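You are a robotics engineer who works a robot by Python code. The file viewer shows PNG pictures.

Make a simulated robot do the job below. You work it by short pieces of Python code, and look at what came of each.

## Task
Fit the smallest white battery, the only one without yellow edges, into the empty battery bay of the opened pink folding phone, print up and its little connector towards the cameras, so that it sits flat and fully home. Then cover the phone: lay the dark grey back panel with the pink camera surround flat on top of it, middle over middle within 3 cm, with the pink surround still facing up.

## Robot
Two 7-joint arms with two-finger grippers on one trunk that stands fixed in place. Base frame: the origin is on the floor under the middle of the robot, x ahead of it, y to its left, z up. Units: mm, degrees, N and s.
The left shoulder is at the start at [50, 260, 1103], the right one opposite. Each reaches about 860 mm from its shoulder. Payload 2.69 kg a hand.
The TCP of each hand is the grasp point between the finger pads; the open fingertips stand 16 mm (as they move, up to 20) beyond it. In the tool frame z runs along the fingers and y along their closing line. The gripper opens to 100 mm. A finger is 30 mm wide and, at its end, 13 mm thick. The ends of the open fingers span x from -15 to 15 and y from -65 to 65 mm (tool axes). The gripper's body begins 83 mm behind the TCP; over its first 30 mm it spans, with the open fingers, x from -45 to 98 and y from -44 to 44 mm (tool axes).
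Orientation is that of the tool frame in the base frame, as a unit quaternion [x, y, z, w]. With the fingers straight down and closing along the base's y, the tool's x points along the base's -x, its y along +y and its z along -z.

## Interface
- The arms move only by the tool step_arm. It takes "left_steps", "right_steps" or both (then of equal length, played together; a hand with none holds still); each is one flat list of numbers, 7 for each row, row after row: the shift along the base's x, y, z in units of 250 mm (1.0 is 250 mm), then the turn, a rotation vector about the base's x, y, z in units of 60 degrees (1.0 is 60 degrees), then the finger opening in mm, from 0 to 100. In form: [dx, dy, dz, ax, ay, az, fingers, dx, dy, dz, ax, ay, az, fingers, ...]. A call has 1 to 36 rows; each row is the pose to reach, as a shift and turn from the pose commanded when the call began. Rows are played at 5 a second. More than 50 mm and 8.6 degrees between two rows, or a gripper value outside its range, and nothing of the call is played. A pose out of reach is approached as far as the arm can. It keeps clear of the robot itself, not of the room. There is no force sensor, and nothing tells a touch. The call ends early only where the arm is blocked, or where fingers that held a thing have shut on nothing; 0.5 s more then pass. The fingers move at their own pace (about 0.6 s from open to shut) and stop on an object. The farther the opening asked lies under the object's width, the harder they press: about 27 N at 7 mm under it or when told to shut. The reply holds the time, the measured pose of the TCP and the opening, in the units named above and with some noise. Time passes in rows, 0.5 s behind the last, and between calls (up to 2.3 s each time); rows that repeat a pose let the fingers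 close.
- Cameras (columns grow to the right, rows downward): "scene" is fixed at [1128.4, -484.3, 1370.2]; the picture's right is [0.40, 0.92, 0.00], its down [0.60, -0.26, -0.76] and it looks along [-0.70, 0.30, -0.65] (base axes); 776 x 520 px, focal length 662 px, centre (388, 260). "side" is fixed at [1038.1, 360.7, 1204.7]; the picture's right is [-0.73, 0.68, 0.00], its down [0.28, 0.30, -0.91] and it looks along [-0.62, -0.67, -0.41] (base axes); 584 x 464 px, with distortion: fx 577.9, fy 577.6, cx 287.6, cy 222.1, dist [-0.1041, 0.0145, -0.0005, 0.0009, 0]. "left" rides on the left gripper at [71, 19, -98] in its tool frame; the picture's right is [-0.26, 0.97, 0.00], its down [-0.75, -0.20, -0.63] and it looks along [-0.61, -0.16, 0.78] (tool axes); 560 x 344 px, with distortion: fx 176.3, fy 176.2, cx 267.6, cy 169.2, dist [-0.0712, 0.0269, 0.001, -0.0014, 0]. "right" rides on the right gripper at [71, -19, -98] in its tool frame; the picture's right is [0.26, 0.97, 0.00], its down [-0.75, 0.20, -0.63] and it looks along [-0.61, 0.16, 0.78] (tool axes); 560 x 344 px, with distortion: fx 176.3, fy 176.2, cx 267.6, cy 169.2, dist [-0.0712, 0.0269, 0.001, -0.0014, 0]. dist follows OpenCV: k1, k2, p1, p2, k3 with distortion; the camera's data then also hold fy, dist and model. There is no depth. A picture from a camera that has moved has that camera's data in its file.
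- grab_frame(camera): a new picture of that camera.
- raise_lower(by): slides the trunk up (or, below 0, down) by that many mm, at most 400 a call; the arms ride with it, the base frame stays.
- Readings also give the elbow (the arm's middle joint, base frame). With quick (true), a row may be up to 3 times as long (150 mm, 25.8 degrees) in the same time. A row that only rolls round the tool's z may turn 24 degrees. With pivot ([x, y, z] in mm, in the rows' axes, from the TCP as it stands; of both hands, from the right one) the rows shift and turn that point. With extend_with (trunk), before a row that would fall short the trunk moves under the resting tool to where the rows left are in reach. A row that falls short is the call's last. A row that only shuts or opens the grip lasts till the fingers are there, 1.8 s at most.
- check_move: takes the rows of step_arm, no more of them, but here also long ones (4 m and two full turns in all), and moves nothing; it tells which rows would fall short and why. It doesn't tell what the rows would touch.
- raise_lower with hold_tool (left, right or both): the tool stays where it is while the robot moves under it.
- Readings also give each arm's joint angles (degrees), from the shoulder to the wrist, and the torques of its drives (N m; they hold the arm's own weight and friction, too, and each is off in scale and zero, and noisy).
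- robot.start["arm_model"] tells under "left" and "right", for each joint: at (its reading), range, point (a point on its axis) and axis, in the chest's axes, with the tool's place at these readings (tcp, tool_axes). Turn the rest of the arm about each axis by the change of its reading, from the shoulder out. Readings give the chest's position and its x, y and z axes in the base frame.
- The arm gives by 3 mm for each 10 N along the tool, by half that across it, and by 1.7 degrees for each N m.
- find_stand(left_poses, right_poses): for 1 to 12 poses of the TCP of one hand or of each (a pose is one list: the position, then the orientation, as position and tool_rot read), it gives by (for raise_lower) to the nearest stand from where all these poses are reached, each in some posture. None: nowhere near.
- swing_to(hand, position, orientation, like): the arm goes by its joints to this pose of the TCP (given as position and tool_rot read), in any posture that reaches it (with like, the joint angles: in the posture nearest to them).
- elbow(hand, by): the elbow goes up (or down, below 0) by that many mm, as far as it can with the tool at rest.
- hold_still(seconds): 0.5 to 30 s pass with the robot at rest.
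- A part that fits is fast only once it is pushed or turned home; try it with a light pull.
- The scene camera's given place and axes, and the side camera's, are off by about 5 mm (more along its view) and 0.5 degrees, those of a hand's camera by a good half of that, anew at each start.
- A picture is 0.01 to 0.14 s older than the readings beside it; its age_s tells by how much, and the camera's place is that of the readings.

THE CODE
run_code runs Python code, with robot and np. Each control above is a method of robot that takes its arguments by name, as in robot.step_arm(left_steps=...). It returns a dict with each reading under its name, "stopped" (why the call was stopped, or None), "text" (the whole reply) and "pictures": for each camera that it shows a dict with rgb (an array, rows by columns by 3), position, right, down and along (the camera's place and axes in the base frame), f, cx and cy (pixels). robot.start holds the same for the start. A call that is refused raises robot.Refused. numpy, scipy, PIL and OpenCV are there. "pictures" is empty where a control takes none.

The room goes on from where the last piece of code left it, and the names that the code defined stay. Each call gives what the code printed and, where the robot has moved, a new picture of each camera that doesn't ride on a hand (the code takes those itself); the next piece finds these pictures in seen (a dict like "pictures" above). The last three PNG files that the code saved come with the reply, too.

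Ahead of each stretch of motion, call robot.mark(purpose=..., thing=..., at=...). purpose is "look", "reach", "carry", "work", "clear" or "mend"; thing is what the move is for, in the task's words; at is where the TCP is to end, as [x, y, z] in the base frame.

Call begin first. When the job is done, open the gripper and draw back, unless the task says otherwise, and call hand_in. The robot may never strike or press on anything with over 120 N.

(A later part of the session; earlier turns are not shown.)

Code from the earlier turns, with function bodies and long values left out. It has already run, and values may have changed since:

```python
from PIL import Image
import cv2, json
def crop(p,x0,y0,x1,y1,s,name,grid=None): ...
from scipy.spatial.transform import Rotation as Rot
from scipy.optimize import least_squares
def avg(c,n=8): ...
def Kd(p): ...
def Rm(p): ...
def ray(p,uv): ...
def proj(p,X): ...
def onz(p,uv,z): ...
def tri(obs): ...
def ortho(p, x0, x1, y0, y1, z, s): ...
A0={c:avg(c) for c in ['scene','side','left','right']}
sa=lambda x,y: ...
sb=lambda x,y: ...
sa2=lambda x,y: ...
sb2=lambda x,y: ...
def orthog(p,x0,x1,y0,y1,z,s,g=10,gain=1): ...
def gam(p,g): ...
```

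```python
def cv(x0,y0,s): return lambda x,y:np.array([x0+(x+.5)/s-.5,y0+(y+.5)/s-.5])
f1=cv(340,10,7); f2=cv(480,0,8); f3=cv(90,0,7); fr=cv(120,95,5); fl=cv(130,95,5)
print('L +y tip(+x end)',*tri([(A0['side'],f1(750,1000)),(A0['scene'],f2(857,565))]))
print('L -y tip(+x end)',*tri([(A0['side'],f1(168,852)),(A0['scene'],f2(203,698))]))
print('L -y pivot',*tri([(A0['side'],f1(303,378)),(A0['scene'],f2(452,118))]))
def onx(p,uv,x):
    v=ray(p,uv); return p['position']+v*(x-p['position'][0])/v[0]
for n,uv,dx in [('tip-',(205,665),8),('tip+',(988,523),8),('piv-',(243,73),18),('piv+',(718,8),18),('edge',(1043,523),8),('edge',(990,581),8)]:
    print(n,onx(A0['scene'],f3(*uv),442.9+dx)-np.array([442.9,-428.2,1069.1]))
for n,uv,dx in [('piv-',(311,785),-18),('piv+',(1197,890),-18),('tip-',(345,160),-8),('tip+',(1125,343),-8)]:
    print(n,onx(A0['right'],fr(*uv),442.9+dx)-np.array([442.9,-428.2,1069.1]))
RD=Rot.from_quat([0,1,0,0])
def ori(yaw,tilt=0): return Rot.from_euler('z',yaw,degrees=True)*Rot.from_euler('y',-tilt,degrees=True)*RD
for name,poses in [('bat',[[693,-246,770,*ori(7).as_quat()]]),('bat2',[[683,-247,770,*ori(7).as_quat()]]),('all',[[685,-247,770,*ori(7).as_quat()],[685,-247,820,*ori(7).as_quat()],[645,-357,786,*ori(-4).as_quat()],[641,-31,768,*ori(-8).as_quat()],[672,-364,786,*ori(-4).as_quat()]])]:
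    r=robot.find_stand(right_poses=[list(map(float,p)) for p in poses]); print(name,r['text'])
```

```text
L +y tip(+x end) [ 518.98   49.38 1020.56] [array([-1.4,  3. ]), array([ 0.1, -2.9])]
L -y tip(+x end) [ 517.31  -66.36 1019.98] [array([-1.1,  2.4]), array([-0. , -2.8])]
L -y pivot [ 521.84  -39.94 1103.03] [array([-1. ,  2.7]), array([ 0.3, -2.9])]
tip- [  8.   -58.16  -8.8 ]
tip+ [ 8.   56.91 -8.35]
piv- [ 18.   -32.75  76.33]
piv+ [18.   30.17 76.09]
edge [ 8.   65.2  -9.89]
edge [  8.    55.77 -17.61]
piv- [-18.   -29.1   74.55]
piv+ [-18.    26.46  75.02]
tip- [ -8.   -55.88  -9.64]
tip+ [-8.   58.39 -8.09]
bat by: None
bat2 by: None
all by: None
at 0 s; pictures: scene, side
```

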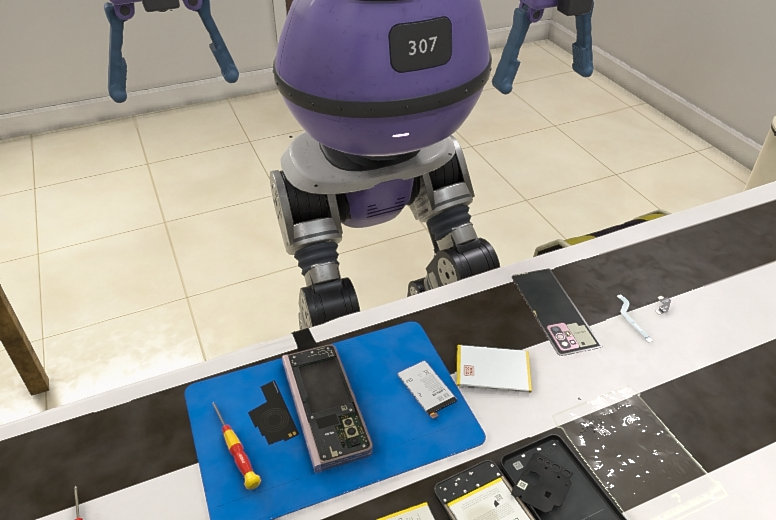

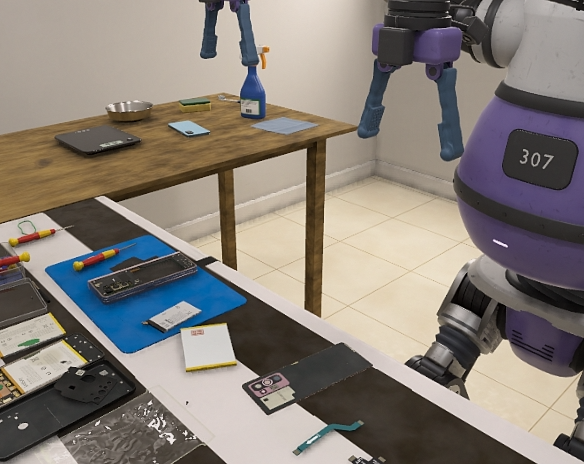

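```python
def fs(poses,hand='right'):
    r=robot.find_stand(**{hand+'_poses':[list(map(float,p)) for p in poses]}); return r['text']
for x in [660,670,680,693]:
    print(x,[(t,fs([[x,-247,770,*ori(7,t).as_quat()]])) for t in [0,2,4,6,8,12,20]])
for x in [630,640,652,672]:
    print('bay',x,[(t,fs([[x,-357,786,*ori(-4,t).as_quat()]])) for t in [0,2,4,6,8,12]])
for x in [600,620,641]:
    print('panel',x,[(t,fs([[x,-30,768,*ori(-8,t).as_quat()]])) for t in [0,2,4,6,8,12]])
    print('panelL',x,[(t,fs([[x,-30,768,*ori(-8,t).as_quat()]],'left')) for t in [0,4,8,12]])
print(robot.check_move(right_steps=[(680-443)/250,(-247+428)/250,(770-1069)/250,0,0,7/60,60])['text'])
```

```text
660 [(0, 'by: -100.0'), (2, 'by: -100.0'), (4, 'by: -100.0'), (6, 'by: -100.0'), (8, 'by: -100.0'), (12, 'by: -100.0'), (20, 'by: -100.0')]
670 [(0, 'by: None'), (2, 'by: -100.0'), (4, 'by: -100.0'), (6, 'by: -100.0'), (8, 'by: -100.0'), (12, 'by: -100.0'), (20, 'by: -100.0')]
680 [(0, 'by: None'), (2, 'by: None'), (4, 'by: -100.0'), (6, 'by: -100.0'), (8, 'by: -100.0'), (12, 'by: -100.0'), (20, 'by: -100.0')]
693 [(0, 'by: None'), (2, 'by: None'), (4, 'by: None'), (6, 'by: None'), (8, 'by: -100.0'), (12, 'by: -100.0'), (20, 'by: -100.0')]
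bay 630 [(0, 'by: -100.0'), (2, 'by: -100.0'), (4, 'by: -100.0'), (6, 'by: -100.0'), (8, 'by: -100.0'), (12, 'by: -100.0')]
bay 640 [(0, 'by: -100.0'), (2, 'by: -100.0'), (4, 'by: -100.0'), (6, 'by: -100.0'), (8, 'by: -100.0'), (12, 'by: -100.0')]
bay 652 [(0, 'by: -100.0'), (2, 'by: -100.0'), (4, 'by: -100.0'), (6, 'by: -100.0'), (8, 'by: -100.0'), (12, 'by: -100.0')]
bay 672 [(0, 'by: None'), (2, 'by: None'), (4, 'by: -100.0'), (6, 'by: -100.0'), (8, 'by: -100.0'), (12, 'by: -100.0')]
panel 600 [(0, 'by: 0.0'), (2, 'by: 0.0'), (4, 'by: 0.0'), (6, 'by: 0.0'), (8, 'by: 0.0'), (12, 'by: 0.0')]
panelL 600 [(0, 'by: None'), (4, 'by: -100.0'), (8, 'by: -100.0'), (12, 'by: -100.0')]
panel 620 [(0, 'by: None'), (2, 'by: None'), (4, 'by: 0.0'), (6, 'by: 0.0'), (8, 'by: 0.0'), (12, 'by: 0.0')]
panelL 620 [(0, 'by: None'), (4, 'by: None'), (8, 'by: -100.0'), (12, 'by: -100.0')]
panel 641 [(0, 'by: None'), (2, 'by: None'), (4, 'by: None'), (6, 'by: None'), (8, 'by: None'), (12, 'by: 0.0')]
panelL 641 [(0, 'by: None'), (4, 'by: None'), (8, 'by: None'), (12, 'by: None')]
right hand would fall short: row 1 (row 1: joint 1, 2 at its end (1 is at the shoulder); short by 158.0 mm and 2.0 degrees; another posture of the arm reaches the last pose; with extend_with the robot looks for a place from which the rows are in reach)
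at 0 s; pictures: scene, side
```

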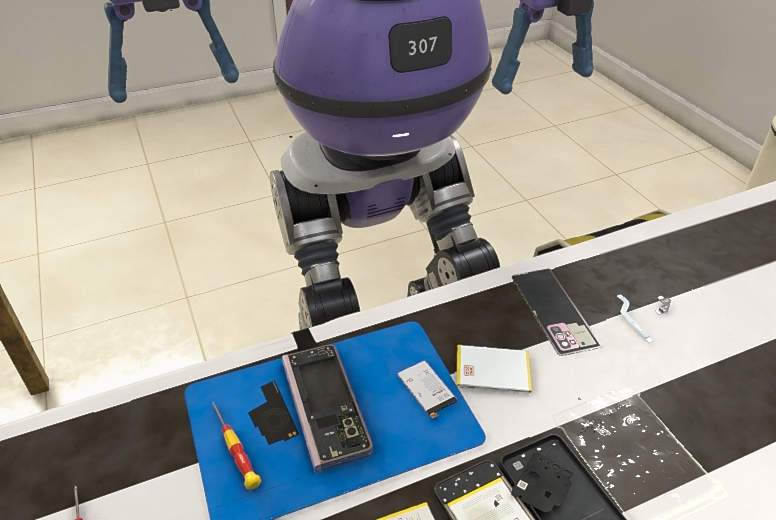

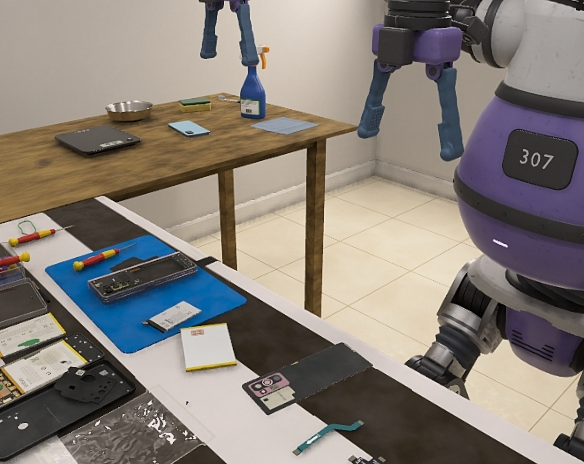

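```python
AM=robot.start['arm_model']
def fk(q,hand='right',chest=(0,0,1103.5),full=False):
    m=AM[hand]; R=np.eye(3); t=np.zeros(3); pts=[];axs=[]
    for i in range(7):
        a=np.array(m['axis'][i]); a=a/np.linalg.norm(a); p=np.array(m['point'][i])
        pts.append(R@p+t+chest); axs.append(R@a)
        Ri=Rot.from_rotvec(a*np.radians(q[i]-m['at'][i])).as_matrix()
        t=t+R@(p-Ri@p); R=R@Ri
    pos=R@np.array(m['tcp'])+t+chest; Rt=R@np.array(m['tool_axes']).T
    return (pos,Rt,np.array(pts),np.array(axs)) if full else (pos,Rt)
def ik(pos,R,q0,hand='right',chest=(0,0,1103.5),w=0.01):
    rg=np.array(AM[hand]['range']); q0=np.clip(q0,rg[:,0]+.1,rg[:,1]-.1)
    def f(q):
        p,Rt=fk(q,hand,chest); return np.r_[p-pos,200*Rot.from_matrix(Rt@R.as_matrix().T).as_rotvec(),w*(q-q0)]
    s=least_squares(f,q0,bounds=(rg[:,0],rg[:,1])); return s.x,np.linalg.norm(s.fun[:6])
rng=np.random.default_rng(0); rg=np.array(AM['right']['range'])
for k in range(25):
    q,e=ik(np.array([650,-270,840.]),ori(7,0),rng.uniform(rg[:,0],rg[:,1]),chest=(0,0,1000))
    if e<1: print(q,round(e,2),fk(q,chest=(0,0,1000),full=True)[2][3])
for x,z in [(600,900),(620,900),(630,900),(640,900),(650,900)]:
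    print(x,np.linalg.norm(np.array([x,-8.6,z+205])-[50,260,1103]),robot.check_move(left_steps=[(x-513.8)/250,0,(z-1028)/250,0,0,0,60])['text'])
```

```text
[ 115.52  -13.57  147.     51.95 -142.9   -72.86  -23.55] 0.01 [ 349.09 -193.07 1124.14]
[ 103.45  -23.    111.62   51.95 -109.78  -85.19  -32.76] 0.01 [ 354.26 -148.09 1065.13]
[  74.59   17.7   -38.76   52.03 -133.42  113.39 -169.04] 0.01 [ 360.95 -348.43  930.49]
[  86.13   25.32  -70.85   52.03 -103.73  101.48 -162.26] 0.01 [ 356.21 -384.02  985.91]
[  95.63   26.53  -93.12   52.03  -85.65   92.62 -161.53] 0.01 [ 352.9  -389.49 1028.8 ]
[  73.21   15.83  -33.57   51.94   41.04 -115.      9.06] 0.01 [ 361.73 -339.39  923.4 ]
[  73.57   16.33  -34.93   51.94   42.51 -114.59    9.57] 0.01 [ 361.55 -341.81  925.24]
[  76.25   19.43  -44.17   51.95   52.06 -111.54   12.63] 0.01 [ 360.27 -356.65  938.9 ]
[  99.9    25.98 -103.08   52.04  -77.64   88.69 -162.1 ] 0.02 [ 351.49 -387.03 1048.04]
[  77.72   20.74  -48.64   51.95   56.43 -109.96   13.85] 0.01 [ 359.63 -362.83  946.14]
[103.52 -23.   111.81  51.98  70.07  85.12 147.26] 0.03 [ 354.18 -148.07 1065.48]
[  76.2    19.38  -44.     51.95   51.9  -111.6    12.58] 0.01 [ 360.3  -356.4   938.64]
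[  73.21   15.83  -33.57   51.95   41.04 -115.      9.06] 0.01 [ 361.72 -339.4   923.39]
[ 81.52 -21.4   59.22  52.01 114.04 106.13 148.  ] 0.01 [ 361.65 -155.55  963.85]
[115.54 -13.6  147.    52.01  37.12  72.84 156.43] 0.01 [ 349.01 -192.89 1124.23]
600 612.0865625056639 every row is in reach
620 630.1190046332518 every row is in reach
630 639.1791298219929 every row is in reach
640 648.2668894830276 every row is in reach
650 657.3811375450318 left hand would fall short: row 1 (row 1: joint 2, 4 at its end (1 is at the shoulder); short by 8.0 mm and 0.0 degrees; no clear posture reaches the last pose from here; it does with the tool turned by [0.0, -30.0, 0.0] degrees about the base axes; with extend_with the robot looks for a place from which the rows are in reach)
at 0 s; pictures: scene, side
```

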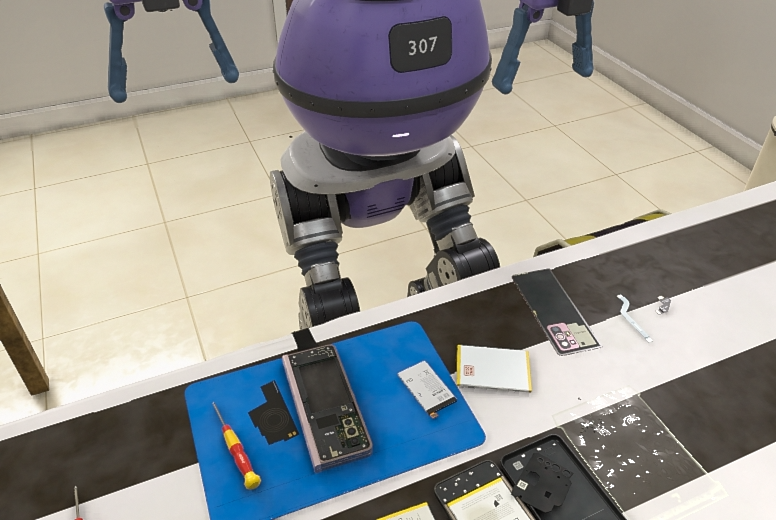

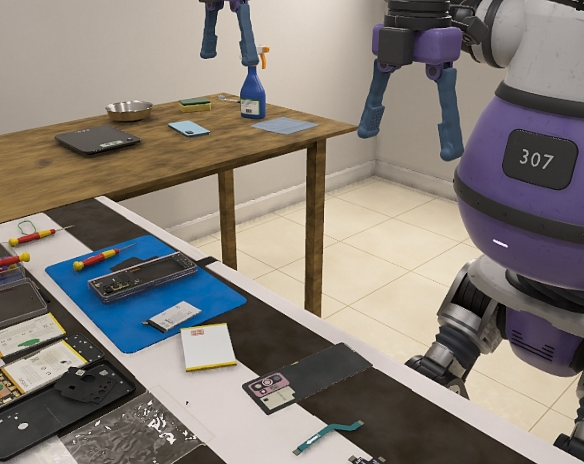

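```python
q0=np.array(AM['right']['at'])
tgt=np.array([635,-315,965.])
for g in [[95,26,-93,52,-85,92,-161],[95,26,-93,52,95,-92,18]]:
    q1,e=ik(tgt,ori(3,0),np.array(g,float)); print('goal',q1,e)
    for s in np.linspace(0,1,9):
        p,R,pts,ax=fk(q0+(q1-q0)*s,full=True); print('  ',p,R[:,2],pts[3])
    for pos,yaw in [((680,-247,770),7),((685,-247,770),7),((690,-247,770),7),((685,-247,820),7),((645,-357,786),-4),((641,-31,768),-8),((672,-364,786),-4)]:
        print(pos,*ik(np.array(pos),ori(yaw,0),q1,chest=(0,0,983)))
```

```text
goal [  97.91   33.16  -93.05   56.61  -85.17   94.71 -159.53] 0.0004954841917287152
   [ 443.5 -428.3 1069.7] [ 0. -0. -1.] [ 139.6 -530.6 1271.1]
   [ 420.54 -522.71 1058.08] [ 0.08  0.1  -0.99] [  86.56 -564.2  1227.86]
   [ 402.97 -575.2  1010.07] [ 0.12  0.23 -0.97] [  62.06 -584.36 1166.63]
   [ 409.85 -580.04  945.64] [ 0.13  0.36 -0.92] [  71.07 -590.   1102.76]
   [ 443.4 -543.2  890. ] [ 0.09  0.47 -0.88] [ 110.87 -580.94 1052.18]
   [ 492.91 -480.07  860.85] [ 0.01  0.5  -0.87] [ 171.72 -557.95 1027.66]
   [ 545.3  -410.38  863.98] [-0.07  0.43 -0.9 ] [ 239.29 -522.59 1035.97]
   [ 593.32 -351.93  898.38] [-0.08  0.26 -0.96] [ 298.03 -477.02 1076.54]
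   [ 635. -315.  965.] [-0.  0. -1.] [ 334.69 -423.75 1142.02]
(680, -247, 770) [  90.52   16.65  -94.07   36.31  -86.54   88.08 -167.42] 0.003111903307620688
(685, -247, 770) [  90.39   14.84  -94.04   32.6   -86.47   88.2  -169.31] 0.004207301615609285
(690, -247, 770) [  90.24   12.72  -94.01   28.26  -86.4    88.34 -171.52] 0.005970033462026224
(685, -247, 820) [  94.69   14.32  -93.4    31.51  -85.71   92.7  -169.85] 0.004671632809088731
(645, -357, 786) [  92.64   34.54  -94.34   51.5   -86.52   89.14 -159.16] 0.00023368601356705618
(641, -31, 768) [  90.29   -4.68  -94.15   33.58  -86.35   87.93 -133.81] 0.0031925643143007926
(672, -364, 786) [  92.01   27.16  -94.15   35.96  -86.33   89.55 -167.28] 0.0026884901883108413
goal [ 97.92  33.12 -93.07  56.53  94.85 -94.71  20.44] 0.0005207447181626892
   [ 443.5 -428.3 1069.7] [ 0. -0. -1.] [ 139.6 -530.6 1271.1]
   [ 490.29 -445.15 1103.1 ] [ 0.42  0.48 -0.77] [  86.55 -564.21 1227.84]
   [ 541.97 -512.34 1153.57] [ 0.8   0.54 -0.27] [  62.06 -584.37 1166.57]
   [ 583.16 -612.02 1153.94] [0.97 0.21 0.09] [  71.1  -590.   1102.68]
   [ 627.79 -672.32 1079.58] [ 0.99 -0.16  0.04] [ 110.94 -580.92 1052.09]
   [ 678.16 -639.91  976.76] [ 0.91 -0.28 -0.3 ] [ 171.82 -557.89 1027.6 ]
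   [ 706.85 -530.1   909.42] [ 0.72 -0.15 -0.68] [ 239.41 -522.49 1035.94]
   [ 690.23 -405.13  906.68] [ 0.39  0.   -0.92] [ 298.16 -476.87 1076.55]
   [ 635. -315.  965.] [-0.  0. -1.] [ 334.79 -423.56 1142.07]
(680, -247, 770) [ 90.52  16.6  -94.09  36.18  93.48 -88.08  12.52] 0.003131939122697773
(685, -247, 770) [ 90.39  14.78 -94.05  32.46  93.55 -88.2   10.62] 0.0042407990090886
(690, -247, 770) [ 90.24  12.64 -94.02  28.09  93.62 -88.34   8.4 ] 0.006034422740110381
(685, -247, 820) [ 94.69  14.25 -93.41  31.37  94.3  -92.71  10.08] 0.004710514130761528
(645, -357, 786) [ 92.65  34.5  -94.36  51.41  93.5  -89.14  20.81] 0.0002346616852995272
(641, -31, 768) [ 90.29  -4.75 -94.17  33.45  93.66 -87.94  46.12] 0.003215029587729288
(672, -364, 786) [ 92.01  27.1  -94.17  35.83  93.69 -89.56  12.66] 0.0027074309824770496
at 0 s; pictures: none, as the robot has not moved
```

```python
def show(r,h='right'):
    print('stopped',r['stopped'],'t',r['time_s']); 
    R=Rot.from_quat(r[h+'_tool_rot'])
    print(' pos',r[h+'_position'],'rot',np.degrees((R*RD.inv()).as_rotvec()),'w',r[h+'_width'])
    print(' q',r[h+'_joint angles'],'tau',r[h+'_joint torques'],'chest',r['chest position'])
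robot.mark(purpose='reach',thing='smallest white battery',at=[686,-247,771])
try:
    r=robot.swing_to(hand='right',position=[635,-315,965],orientation=list(map(float,ori(3).as_quat())),like=[97.9,33.1,-93,56.5,94.8,-94.7,20.4])
    print(r['text']); show(r)
except robot.Refused as e: print('refused',e)
```

```text
time_s: 5.4
left_position: [513.9, -8.4, 1027.9]
left_tool_rot: [-0.001, 1.0, 0.0, 0.001]
left_width: 100.0
left_joint angles: [102.8, 5.8, -85.4, 71.3, -79.7, 99.5, -113.1]
left_joint torques: [19.37, 0.91, 7.58, -1.11, 0.12, -0.03, 0.05]
left_elbow: [374.9, 273.3, 1176.7]
right_position: [635.3, -314.4, 965.0]
right_tool_rot: [-0.027, 1.0, 0.001, 0.001]
right_width: 99.8
right_joint angles: [95.9, 33.3, -88.5, 57.0, 91.5, -96.4, 20.6]
right_joint torques: [18.67, 1.05, 6.29, 0.8, -0.15, 0.1, -0.02]
right_elbow: [333.0, -424.8, 1135.7]
trunk travel left (down, up): [-161.0, 162.0]
chest position: [-0.2, -0.6, 1103.3]
chest axes: [[1.0, 0.0, -0.0001], [0.0, 1.0, -0.0001], [0.0001, 0.0001, 1.0]]
stopped None t 5.4
 pos [635.3, -314.4, 965.0] rot [ 0.11 -0.11  3.09] w 99.8
 q [95.9, 33.3, -88.5, 57.0, 91.5, -96.4, 20.6] tau [18.67, 1.05, 6.29, 0.8, -0.15, 0.1, -0.02] chest [-0.2, -0.6, 1103.3]
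at 5 s; pictures: scene, side
```

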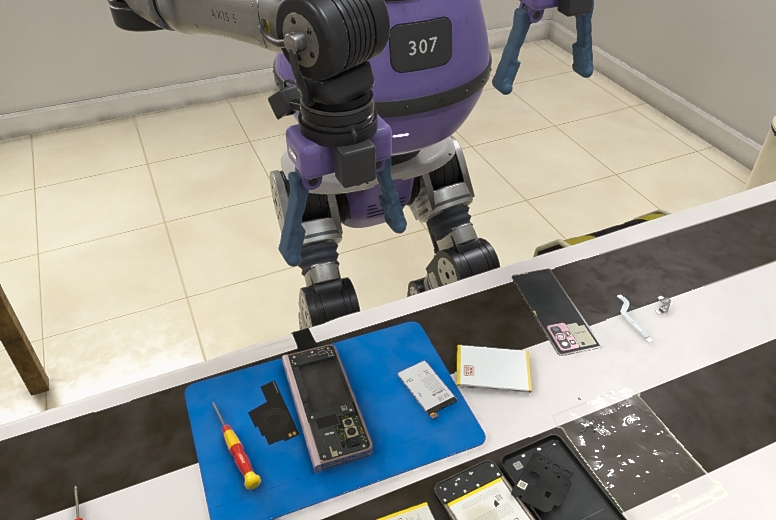

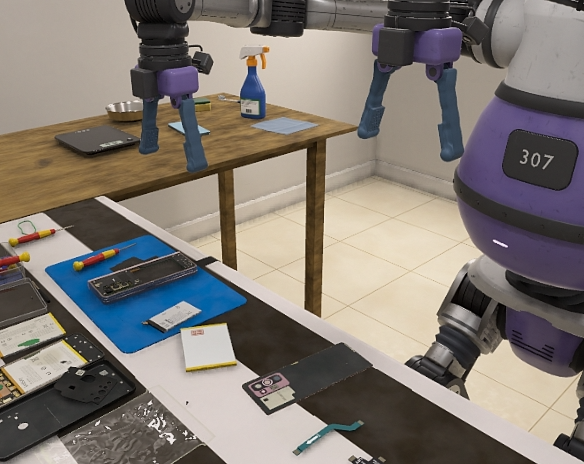

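```python
def avg(c,n=8):
    ims=[];ps=[];rs=[]
    for i in range(n):
        r=robot.grab_frame(camera=c); p=r['pictures'][c]; ims.append(p['rgb'].astype(np.float32)); ps.append(p); rs.append(r)
    q=dict(p); q['f32']=np.mean(ims,0); q['rgb']=np.clip(q['f32']+.5,0,255).astype(np.uint8)
    for k in ['position','right','down','along']: q[k]=np.mean([x[k] for x in ps],0)
    q['sd']=np.std([x['position'] for x in ps],0)
    return q
def snap(r,cams=('scene','side','right')):
    S={c:avg(c,6) for c in cams}; S['r']={k:v for k,v in r.items() if k!='pictures'}; return S
A0['r']={k:v for k,v in robot.start.items() if k!='pictures'}
A1=snap(r); print(A1['right']['sd'], robot.grab_frame(camera='right').keys())
r=robot.raise_lower(by=-120); show(r); show(r,'left')
A2=snap(r,('scene','side','right','left'))
crop(gam(A1['right'],1.3),100,0,460,290,3,'a.png')
crop(gam(A2['right'],1.3),100,0,460,290,4,'b.png')
crop(gam(A2['left'],1.3),100,0,460,290,4,'c.png')
```

```text
[0. 0. 0.] dict_keys(['stopped', 'text', 'taken', 'pictures'])
stopped None t 7.4
 pos [635.5, -314.4, 844.3] rot [ 0.11 -0.11  3.09] w 99.8
 q [95.9, 33.3, -88.8, 56.8, 91.7, -96.2, 20.5] tau [19.09, 1.29, 5.78, 0.86, -0.2, 0.17, -0.04] chest [0.0, 0.2, 983.6]
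stopped None t 7.4
 pos [513.6, -7.9, 909.5] rot [ 0.   -0.11  0.11] w 100.0
 q [102.6, 5.9, -85.4, 71.4, -79.9, 99.5, -113.1] tau [18.23, 1.61, 7.33, -0.78, 0.06, -0.05, 0.05] chest [0.0, 0.2, 983.6]
at 7 s; pictures: scene, side, a.png, b.png, c.png
```

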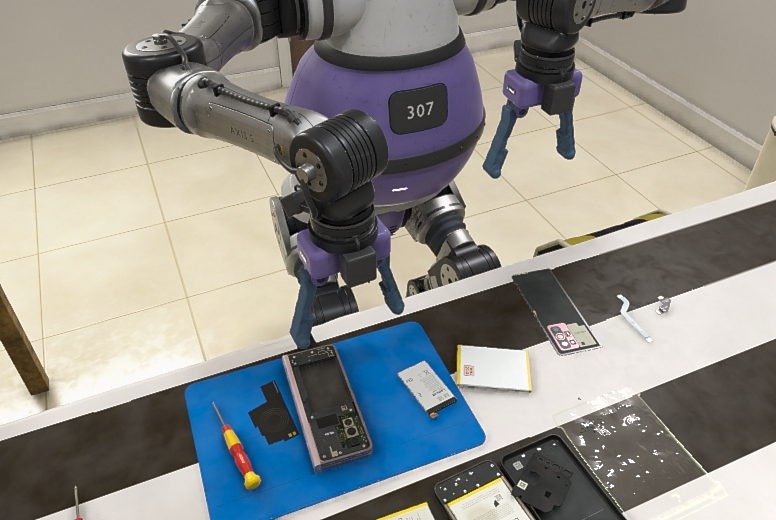

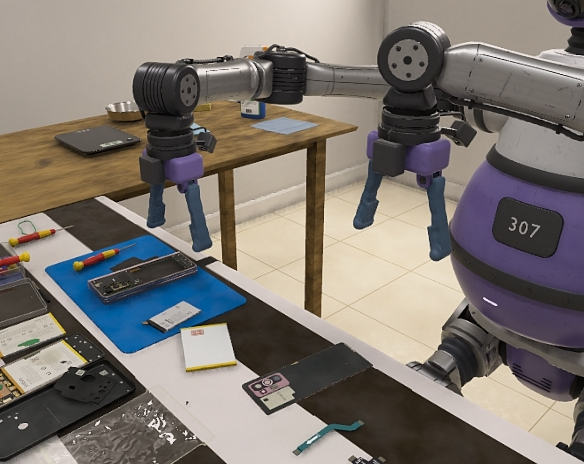

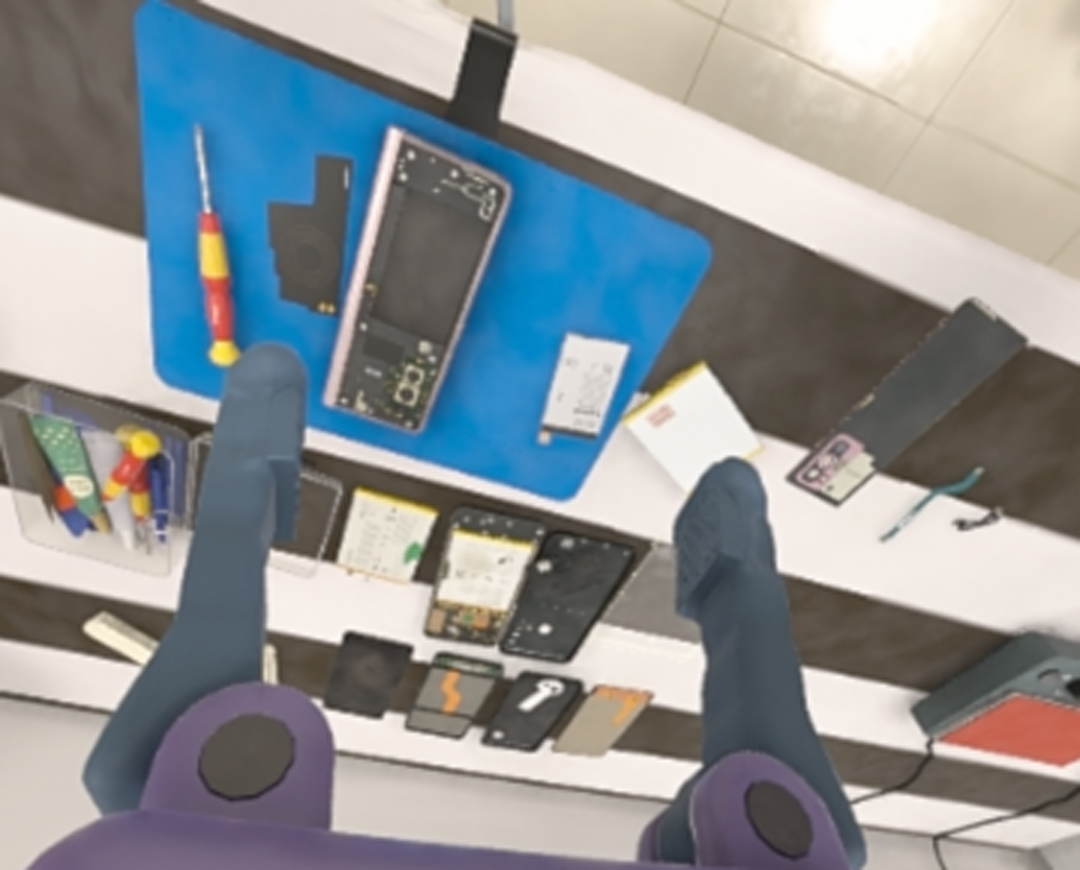

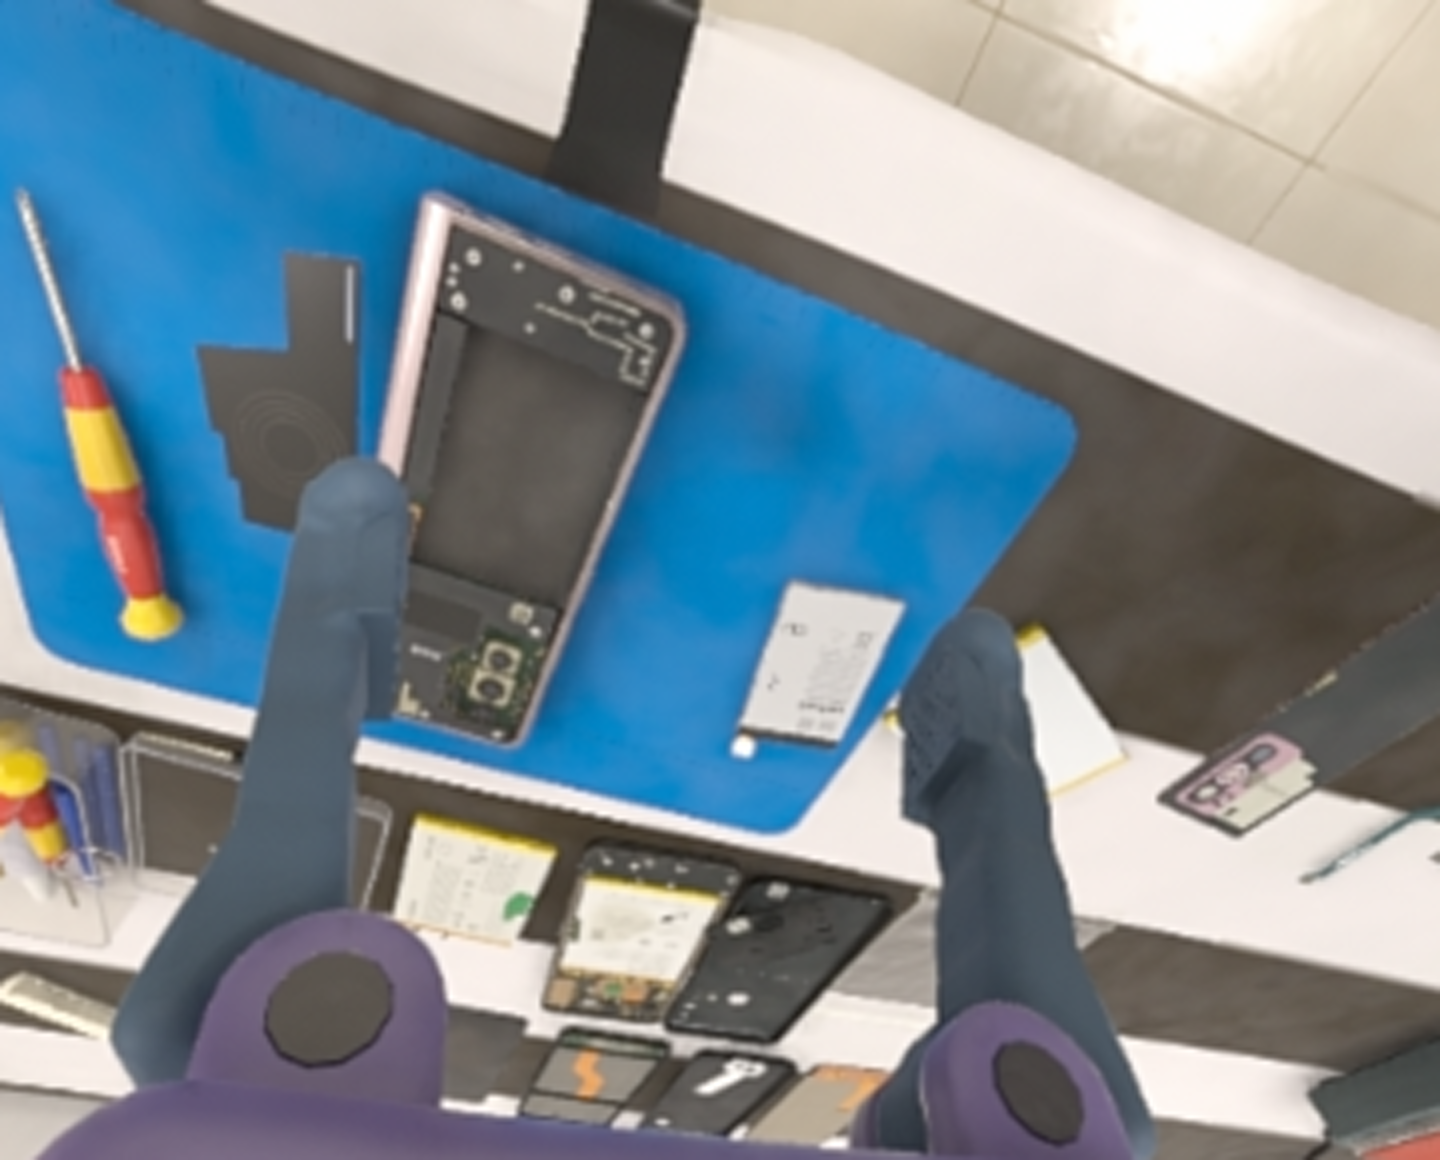

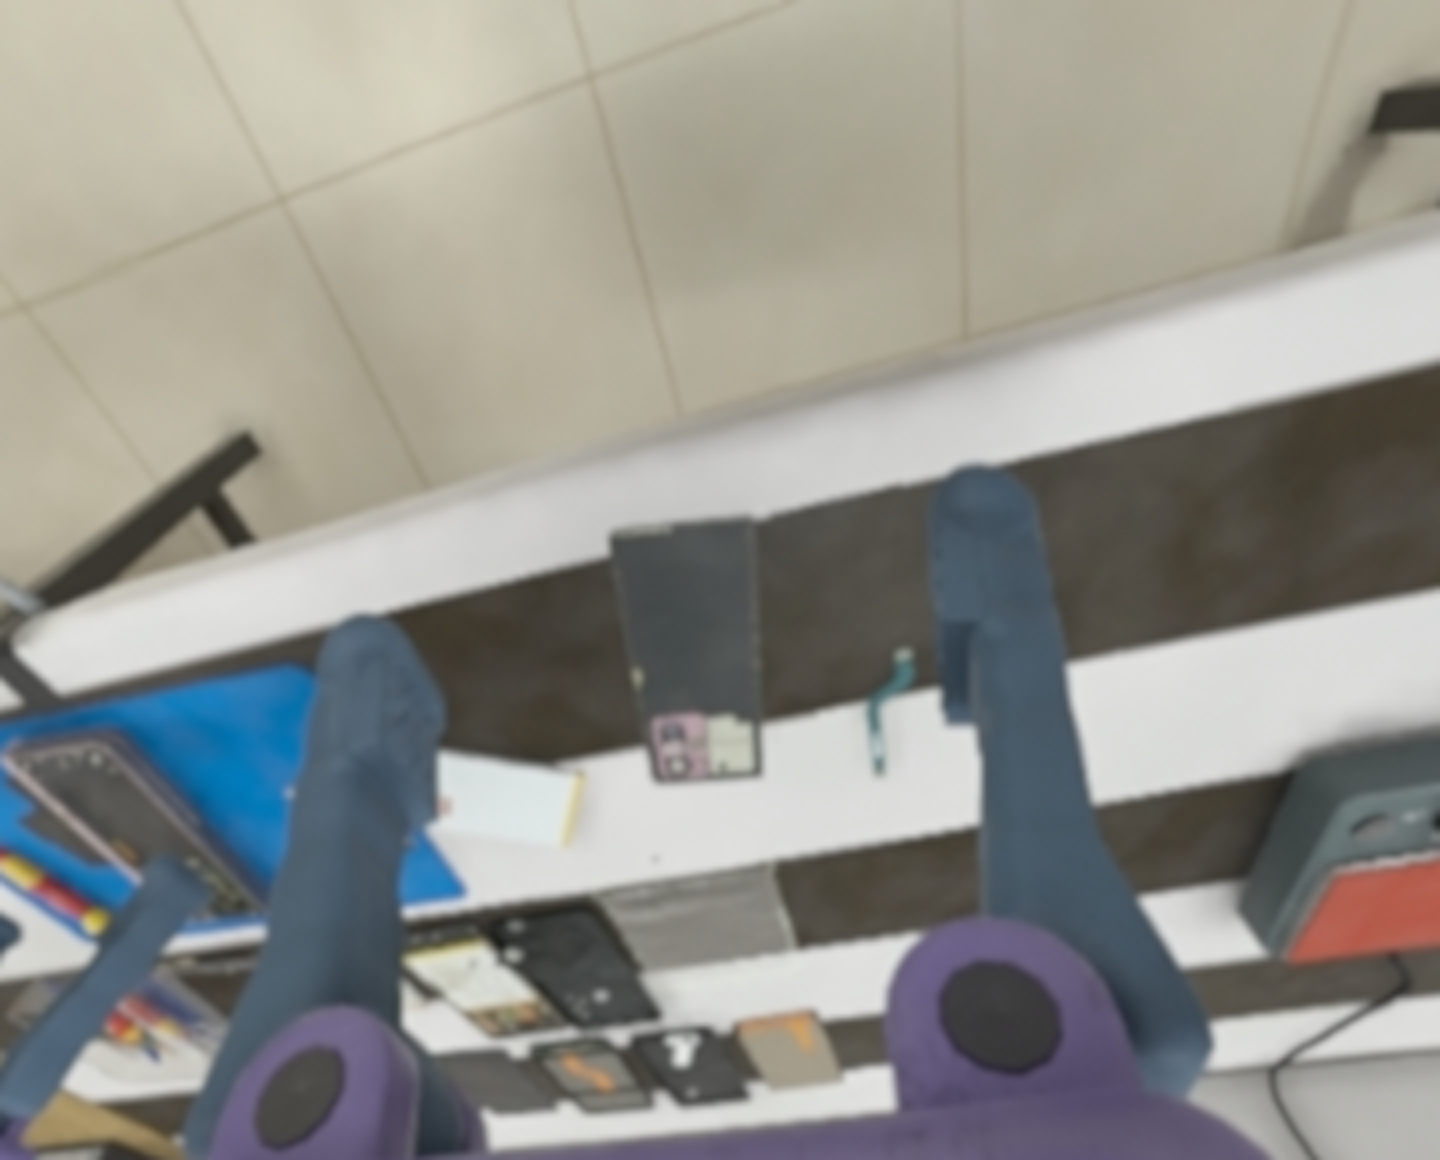

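```python
def tool(S,h='right'): return np.array(S['r'][h+'_position']),Rot.from_quat(S['r'][h+'_tool_rot'])
tiles=[];disc=[]
for sn,S in [('A0',A0),('A1',A1),('A2',A2)]:
  for h in ['right','left']:
    if h=='left' and sn=='A1': continue
    t,R=tool(S,h)
    for c in ['scene','side']:
      for sy in [-1,1]:
        uv=proj(S[c],t+R.apply([-14,30*sy,-75])); u,v=np.round(uv).astype(int)
        H,W=S[c]['rgb'].shape[:2]
        if u<12 or v<12 or u>W-13 or v>H-13: continue
        im=cv2.resize(gam(S[c],1.5)[v-12:v+13,u-12:u+13],None,fx=8,fy=8,interpolation=cv2.INTER_CUBIC)
        f=cv2.resize(S[c]['f32'][v-12:v+13,u-12:u+13],None,fx=8,fy=8,interpolation=cv2.INTER_CUBIC)
        m=(((f[...,2]-f[...,1])<14)&(f[...,2]-f[...,0]<10)&(f.mean(2)<75)).astype(np.uint8)
        m=cv2.morphologyEx(m,cv2.MORPH_OPEN,cv2.getStructuringElement(cv2.MORPH_ELLIPSE,(15,15)))
        n,lab,st,ce=cv2.connectedComponentsWithStats(m)
        ok=[i for i in range(1,n) if 400<st[i,4]<5500 and np.linalg.norm(ce[i]-100)<65]
        if ok:
            i=min(ok,key=lambda i:np.linalg.norm(ce[i]-100)); cv2.circle(im,tuple(int(x) for x in ce[i]),2,(255,0,0),-1)
            cs,_=cv2.findContours((lab==i).astype(np.uint8),0,1); cv2.drawContours(im,cs,-1,(0,255,0),1)
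            cv2.putText(im,str(len(disc)),(3,190),0,.7,(255,255,0),2)
            disc.append((sn,h,c,sy,cv(u-12,v-12,8)(*ce[i])))
        cv2.putText(im,f'{sn} {h} {c} {sy}',(3,14),0,.45,(255,255,0),1); tiles.append(im)
while len(tiles)%6: tiles.append(np.zeros_like(tiles[0]))
Image.fromarray(np.vstack([np.hstack(tiles[i:i+6]) for i in range(0,len(tiles),6)])).save('a.png')
Image.fromarray(orthog(A0['scene'],530,840,-540,120,751,2.2,g=20,gain=1.3)).save('b.png')
Image.fromarray(np.hstack([orthog(p,575,765,-415,-315,766.5,6,gain=1.6) for p in [A1['right'],A2['right']]])).save('c.png')
```

```text
at 7 s; pictures: a.png, b.png, c.png
```

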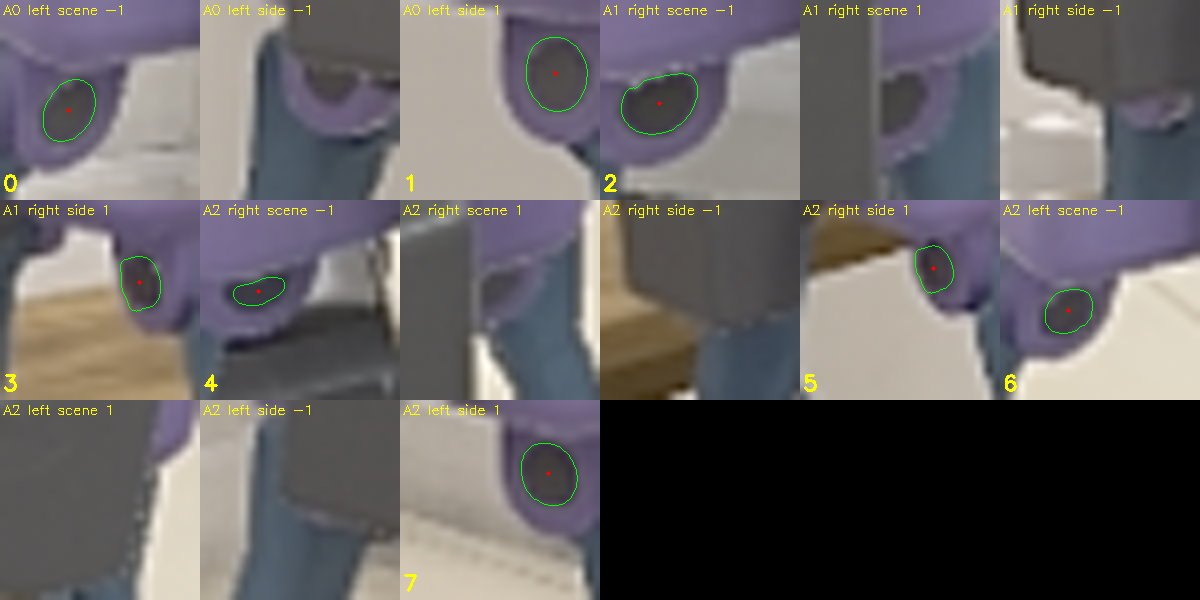

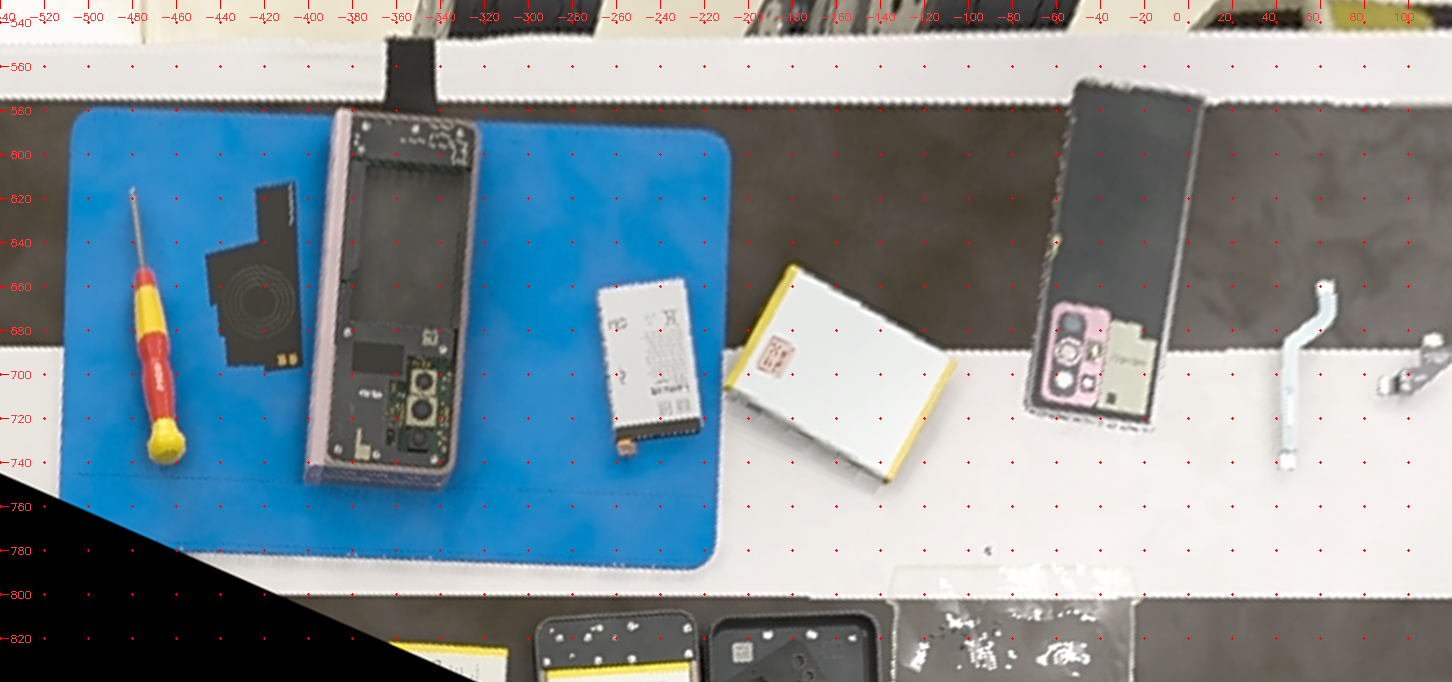

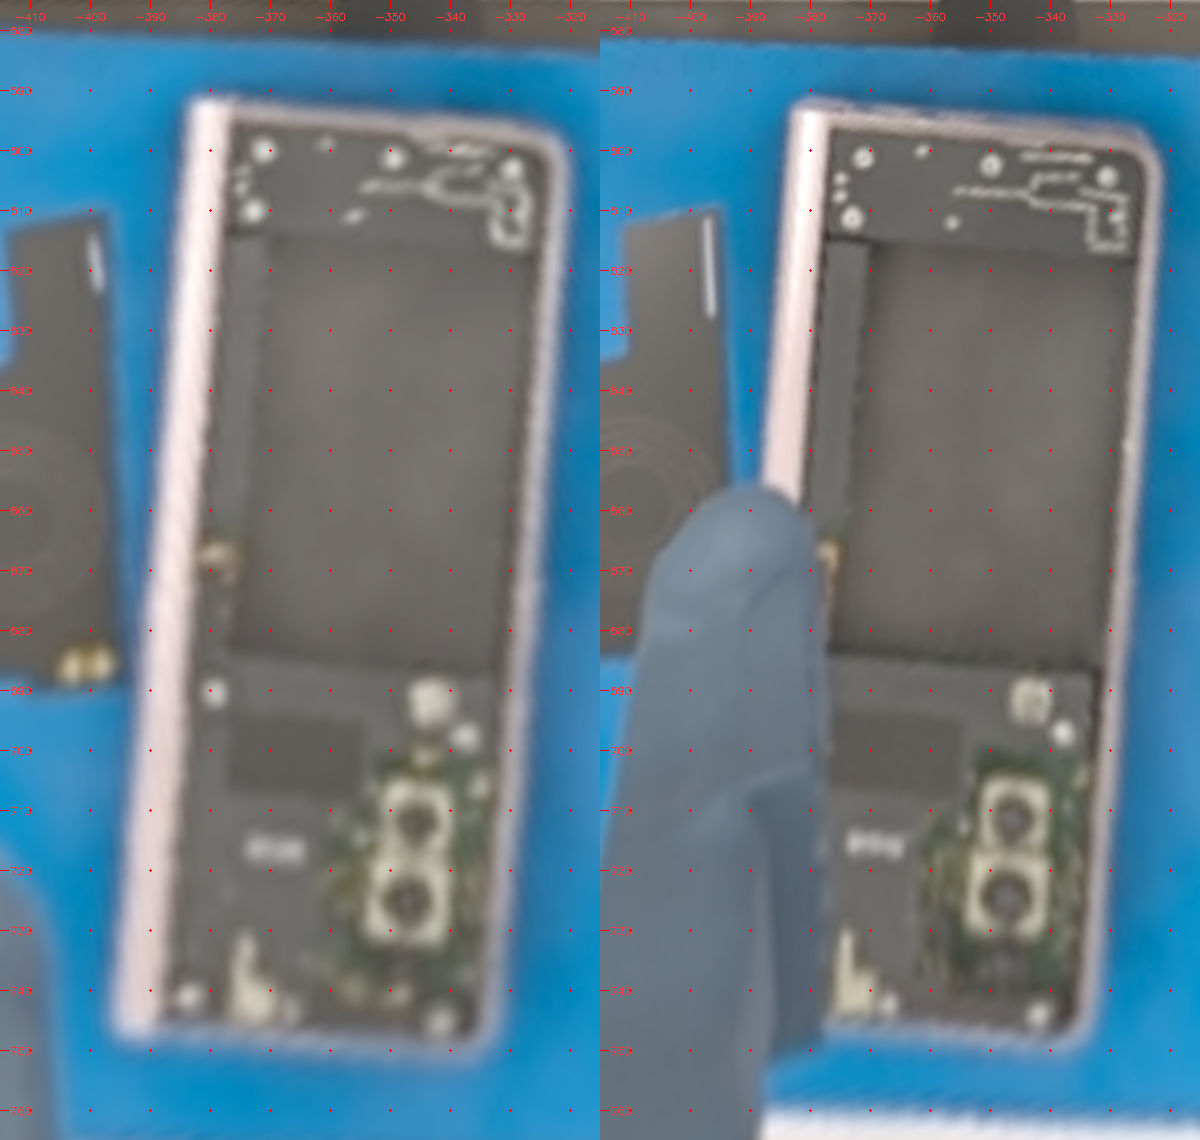

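```python
feats={'s1':(605,-378,766.5,9),'s2':(604,-354,766.5,7),'s3':(606,-335,766.5,8),'s4':(692,-384,766.5,6),'qr':(696,-346,766.5,8),'lab':(719,-374.5,766.5,9),'cam':(720,-351,766.5,14),'L':(743,-380,766.5,9),
'b1':(664,-269,754,8),'b2':(659,-231,754,8),'b3':(712,-238,754,11),'m1':(591,-212,751,12),'m2':(785,-218,751,12),'m3':(582,-502,751,10),'c1':(645,-446,751,9),'c2':(640,-423,751,9),'c3':(693,-411,751,8),'c4':(615,-422,751,8),
'stamp':(693,-187,753,11),'y1':(653,-179,753,10),'pl':(692,-50,751,18),'p2':(682,-22,750,10),'p3':(569,-50,750,10),'mj':(689,-211,750,7),'mj2':(688,-511,750,10),'fx':(678,55,750,16)}
views={'scene':(A0['scene'],'scene'),'side':(A0['side'],'side'),'r0':(A0['right'],'right'),'r1':(A1['right'],'right'),'r2':(A2['right'],'right'),'l0':(A0['left'],'left'),'l2':(A2['left'],'left')}
def res_mm(p,X):
    J=np.c_[proj(p,X+[1,0,0])-proj(p,X),proj(p,X+[0,1,0])-proj(p,X)]; return 1/np.linalg.svd(J)[1].min()
def match(pr,p,X,h,srch=10,s=4):
    X=np.array(X,float)
    a=ortho(pr,X[0]-h,X[0]+h+.01,X[1]-h,X[1]+h+.01,X[2],s).astype(np.float32)
    H=h+srch
    b=ortho(p,X[0]-H,X[0]+H+.01,X[1]-H,X[1]+H+.01,X[2],s).astype(np.float32)
    ra,rb=res_mm(pr,X),res_mm(p,X); m=max(ra,rb)*.7
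    a=cv2.GaussianBlur(a,(0,0),s*np.sqrt(m*m-.35*ra*ra)); b=cv2.GaussianBlur(b,(0,0),s*np.sqrt(m*m-.35*rb*rb))
    M=cv2.matchTemplate(b,a,cv2.TM_CCOEFF_NORMED); i,j=np.unravel_index(M.argmax(),M.shape)
    if min(i,j)==0 or i==M.shape[0]-1 or j==M.shape[1]-1: return None,0,None
    di=.5*(M[i-1,j]-M[i+1,j])/(M[i-1,j]-2*M[i,j]+M[i+1,j]); dj=.5*(M[i,j-1]-M[i,j+1])/(M[i,j-1]-2*M[i,j]+M[i,j+1])
    d=np.array([(i+di)/s-srch,(j+dj)/s-srch,0]); return proj(p,X+d),M[i,j],d
obs=[]
for fn,(x,y,z,h) in feats.items():
    out=[]
    for vn,(p,c) in views.items():
        uv,sc,d=match(A0['scene'],p,(x,y,z),h)
        if sc>.8: obs.append((fn,vn,uv)); out.append(f'{vn}:{sc:.2f}({d[0]:.1f},{d[1]:.1f})')
    print(fn,*out[1:])
def blob(p,uv,R=22):
    u,v=np.round(uv).astype(int); f=cv2.resize(p['f32'][v-R:v+R+1,u-R:u+R+1],None,fx=8,fy=8,interpolation=cv2.INTER_CUBIC)
    g=f[...,2]; lo=np.median(g[R*8-20:R*8+20,R*8-20:R*8+20]); pur=(f[...,2]-f[...,1]>20)&(f[...,0]>f[...,1]); hi=np.percentile(g[pur],30)
    n,lab,st,ce=cv2.connectedComponentsWithStats(cv2.morphologyEx((g<(lo+hi)/2).astype(np.uint8),cv2.MORPH_OPEN,np.ones((15,15))))
    i=lab[R*8,R*8]; return cv(u-R,v-R,8)(*ce[i]),st[i]
hd=[]
for vn,sy,uv in [('r0',-1,fr(311,785)),('r0',1,fr(1197,890)),('l0',1,fl(1100,795)),('l0',-1,fl(225,897))]:
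    b=blob(views[vn][0],uv); print(vn,sy,uv,b); hd.append((vn,sy,b[0] if np.linalg.norm(b[0]-uv)<1.5 else uv))
```

```text
s1 side:0.97(-7.6,-3.0) r0:0.98(-0.2,3.6) r1:0.98(-0.9,5.8) r2:0.96(0.3,5.7) l2:0.97(8.8,6.3)
s2 side:0.83(-7.3,-4.2) r0:0.81(-0.8,5.2) r1:0.84(-0.8,5.1) r2:0.88(0.3,4.7) l0:0.82(6.3,-0.5) l2:0.87(1.4,2.7)
s3 r1:0.86(-1.1,5.1) r2:0.85(-0.0,4.3)
s4 r1:0.85(-1.5,6.2)
qr side:0.88(-6.2,-2.2) r0:0.85(-3.8,2.3) r1:0.91(-2.6,5.1) r2:0.92(-2.8,4.7) l0:0.82(-0.8,3.9)
lab side:0.91(-5.9,-3.1) r0:0.93(-3.5,2.6) r1:0.98(-2.8,5.2) r2:0.96(-3.7,5.4) l0:0.86(-2.0,4.2)
cam r2:0.80(-2.8,4.5)
L side:0.93(-5.9,-2.7) r0:0.87(-5.0,2.7) r1:0.91(-3.6,5.3) r2:0.83(-4.7,5.5)
b1 side:0.99(-6.4,-2.7) r0:0.99(-0.3,2.4) r1:0.99(-0.8,4.7) r2:0.99(-0.2,3.2) l2:0.85(-6.0,0.2)
b2 side:0.99(-5.9,-1.3) r0:0.99(-0.7,3.5) r1:0.99(-0.8,4.7) r2:0.99(0.1,2.7)
b3 side:0.91(-6.1,-3.0) r1:0.82(-1.0,4.0) r2:0.86(-1.3,2.7)
m1 side:0.99(-6.7,-1.1) r0:0.99(-0.2,3.6) r1:0.98(0.1,4.7) r2:0.98(1.0,2.4) l0:0.99(0.3,1.5) l2:0.93(-2.2,1.3)
m2 side:0.99(-4.7,1.5) r0:0.98(-4.9,2.0) r1:0.99(-3.3,4.0) r2:0.99(-5.2,2.3) l0:0.99(-5.1,1.8) l2:0.99(-8.5,4.9)
m3 side:0.97(-8.1,-7.2) r0:0.99(-2.1,5.1) l0:0.99(1.9,0.6) l2:0.98(-0.8,3.4)
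c1 side:1.00(-7.5,-6.9) r0:1.00(-0.6,4.2) r1:0.97(-0.6,6.2) r2:0.97(0.4,6.7) l0:0.98(2.6,2.0) l2:0.98(0.2,4.6)
c2 side:0.92(-7.2,-8.9) r0:0.99(-0.2,4.2) r1:0.99(-0.2,6.0) r2:0.97(0.7,6.1) l0:0.98(2.3,1.3) l2:0.92(0.5,-0.3)
c3 r0:0.91(-0.3,2.8) r1:0.98(-0.8,5.5)
c4 side:0.96(-7.8,-7.8) r0:0.99(0.1,4.4) r1:0.97(0.1,5.9) r2:0.87(1.6,6.4) l0:0.97(2.8,1.4) l2:0.88(0.4,0.9)
stamp side:0.95(-5.8,-4.5) r1:0.98(2.0,4.7) l0:0.96(2.3,-0.5)
y1 side:0.99(-6.5,-4.0) r1:0.99(1.3,4.2) r2:0.97(1.5,3.0) l0:0.98(0.2,-0.5)
pl side:0.85(-5.4,0.7) r1:0.92(0.1,4.6) r2:0.90(-0.3,1.6) l0:0.88(-1.4,0.8) l2:0.88(-3.3,2.4)
p2 side:1.00(-5.6,1.3) r0:0.99(0.7,4.3) r1:1.00(0.2,5.5) r2:0.99(-0.1,2.1) l0:0.98(-1.8,0.9) l2:0.98(-3.8,2.3)
p3 side:1.00(-7.3,1.3) r0:0.99(0.3,4.3) r1:0.99(-0.6,5.3) r2:0.99(0.1,1.5) l0:0.97(-1.3,0.8) l2:0.98(-2.8,2.7)
mj side:0.82(-5.7,-4.7) r0:0.96(-3.1,3.1) r1:0.98(-2.1,4.3) r2:0.81(8.7,0.5) l0:0.97(-2.6,0.7)
mj2 side:0.98(-6.7,-8.5) r0:0.99(-3.3,5.1) r1:0.99(-2.6,6.8) r2:1.00(-2.3,8.6) l0:0.97(-0.7,2.1) l2:0.90(-2.5,1.7)
fx
r0 -1 [181.8 251.6] (array([181.65, 252.39]), array([   48,    68,   256,   231, 45739], dtype=int32))
r0 1 [359.  272.6] (array([359.12, 273.08]), array([   91,    78,   179,   209, 26506], dtype=int32))
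l0 1 [349.6 253.6] (array([349.67, 254.24]), array([   57,    69,   242,   227, 42525], dtype=int32))
l0 -1 [174.6 274. ] (array([174.5 , 274.16]), array([   88,    80,   177,   206, 25378], dtype=int32))
at 7 s; pictures: none, as the robot has not moved
```

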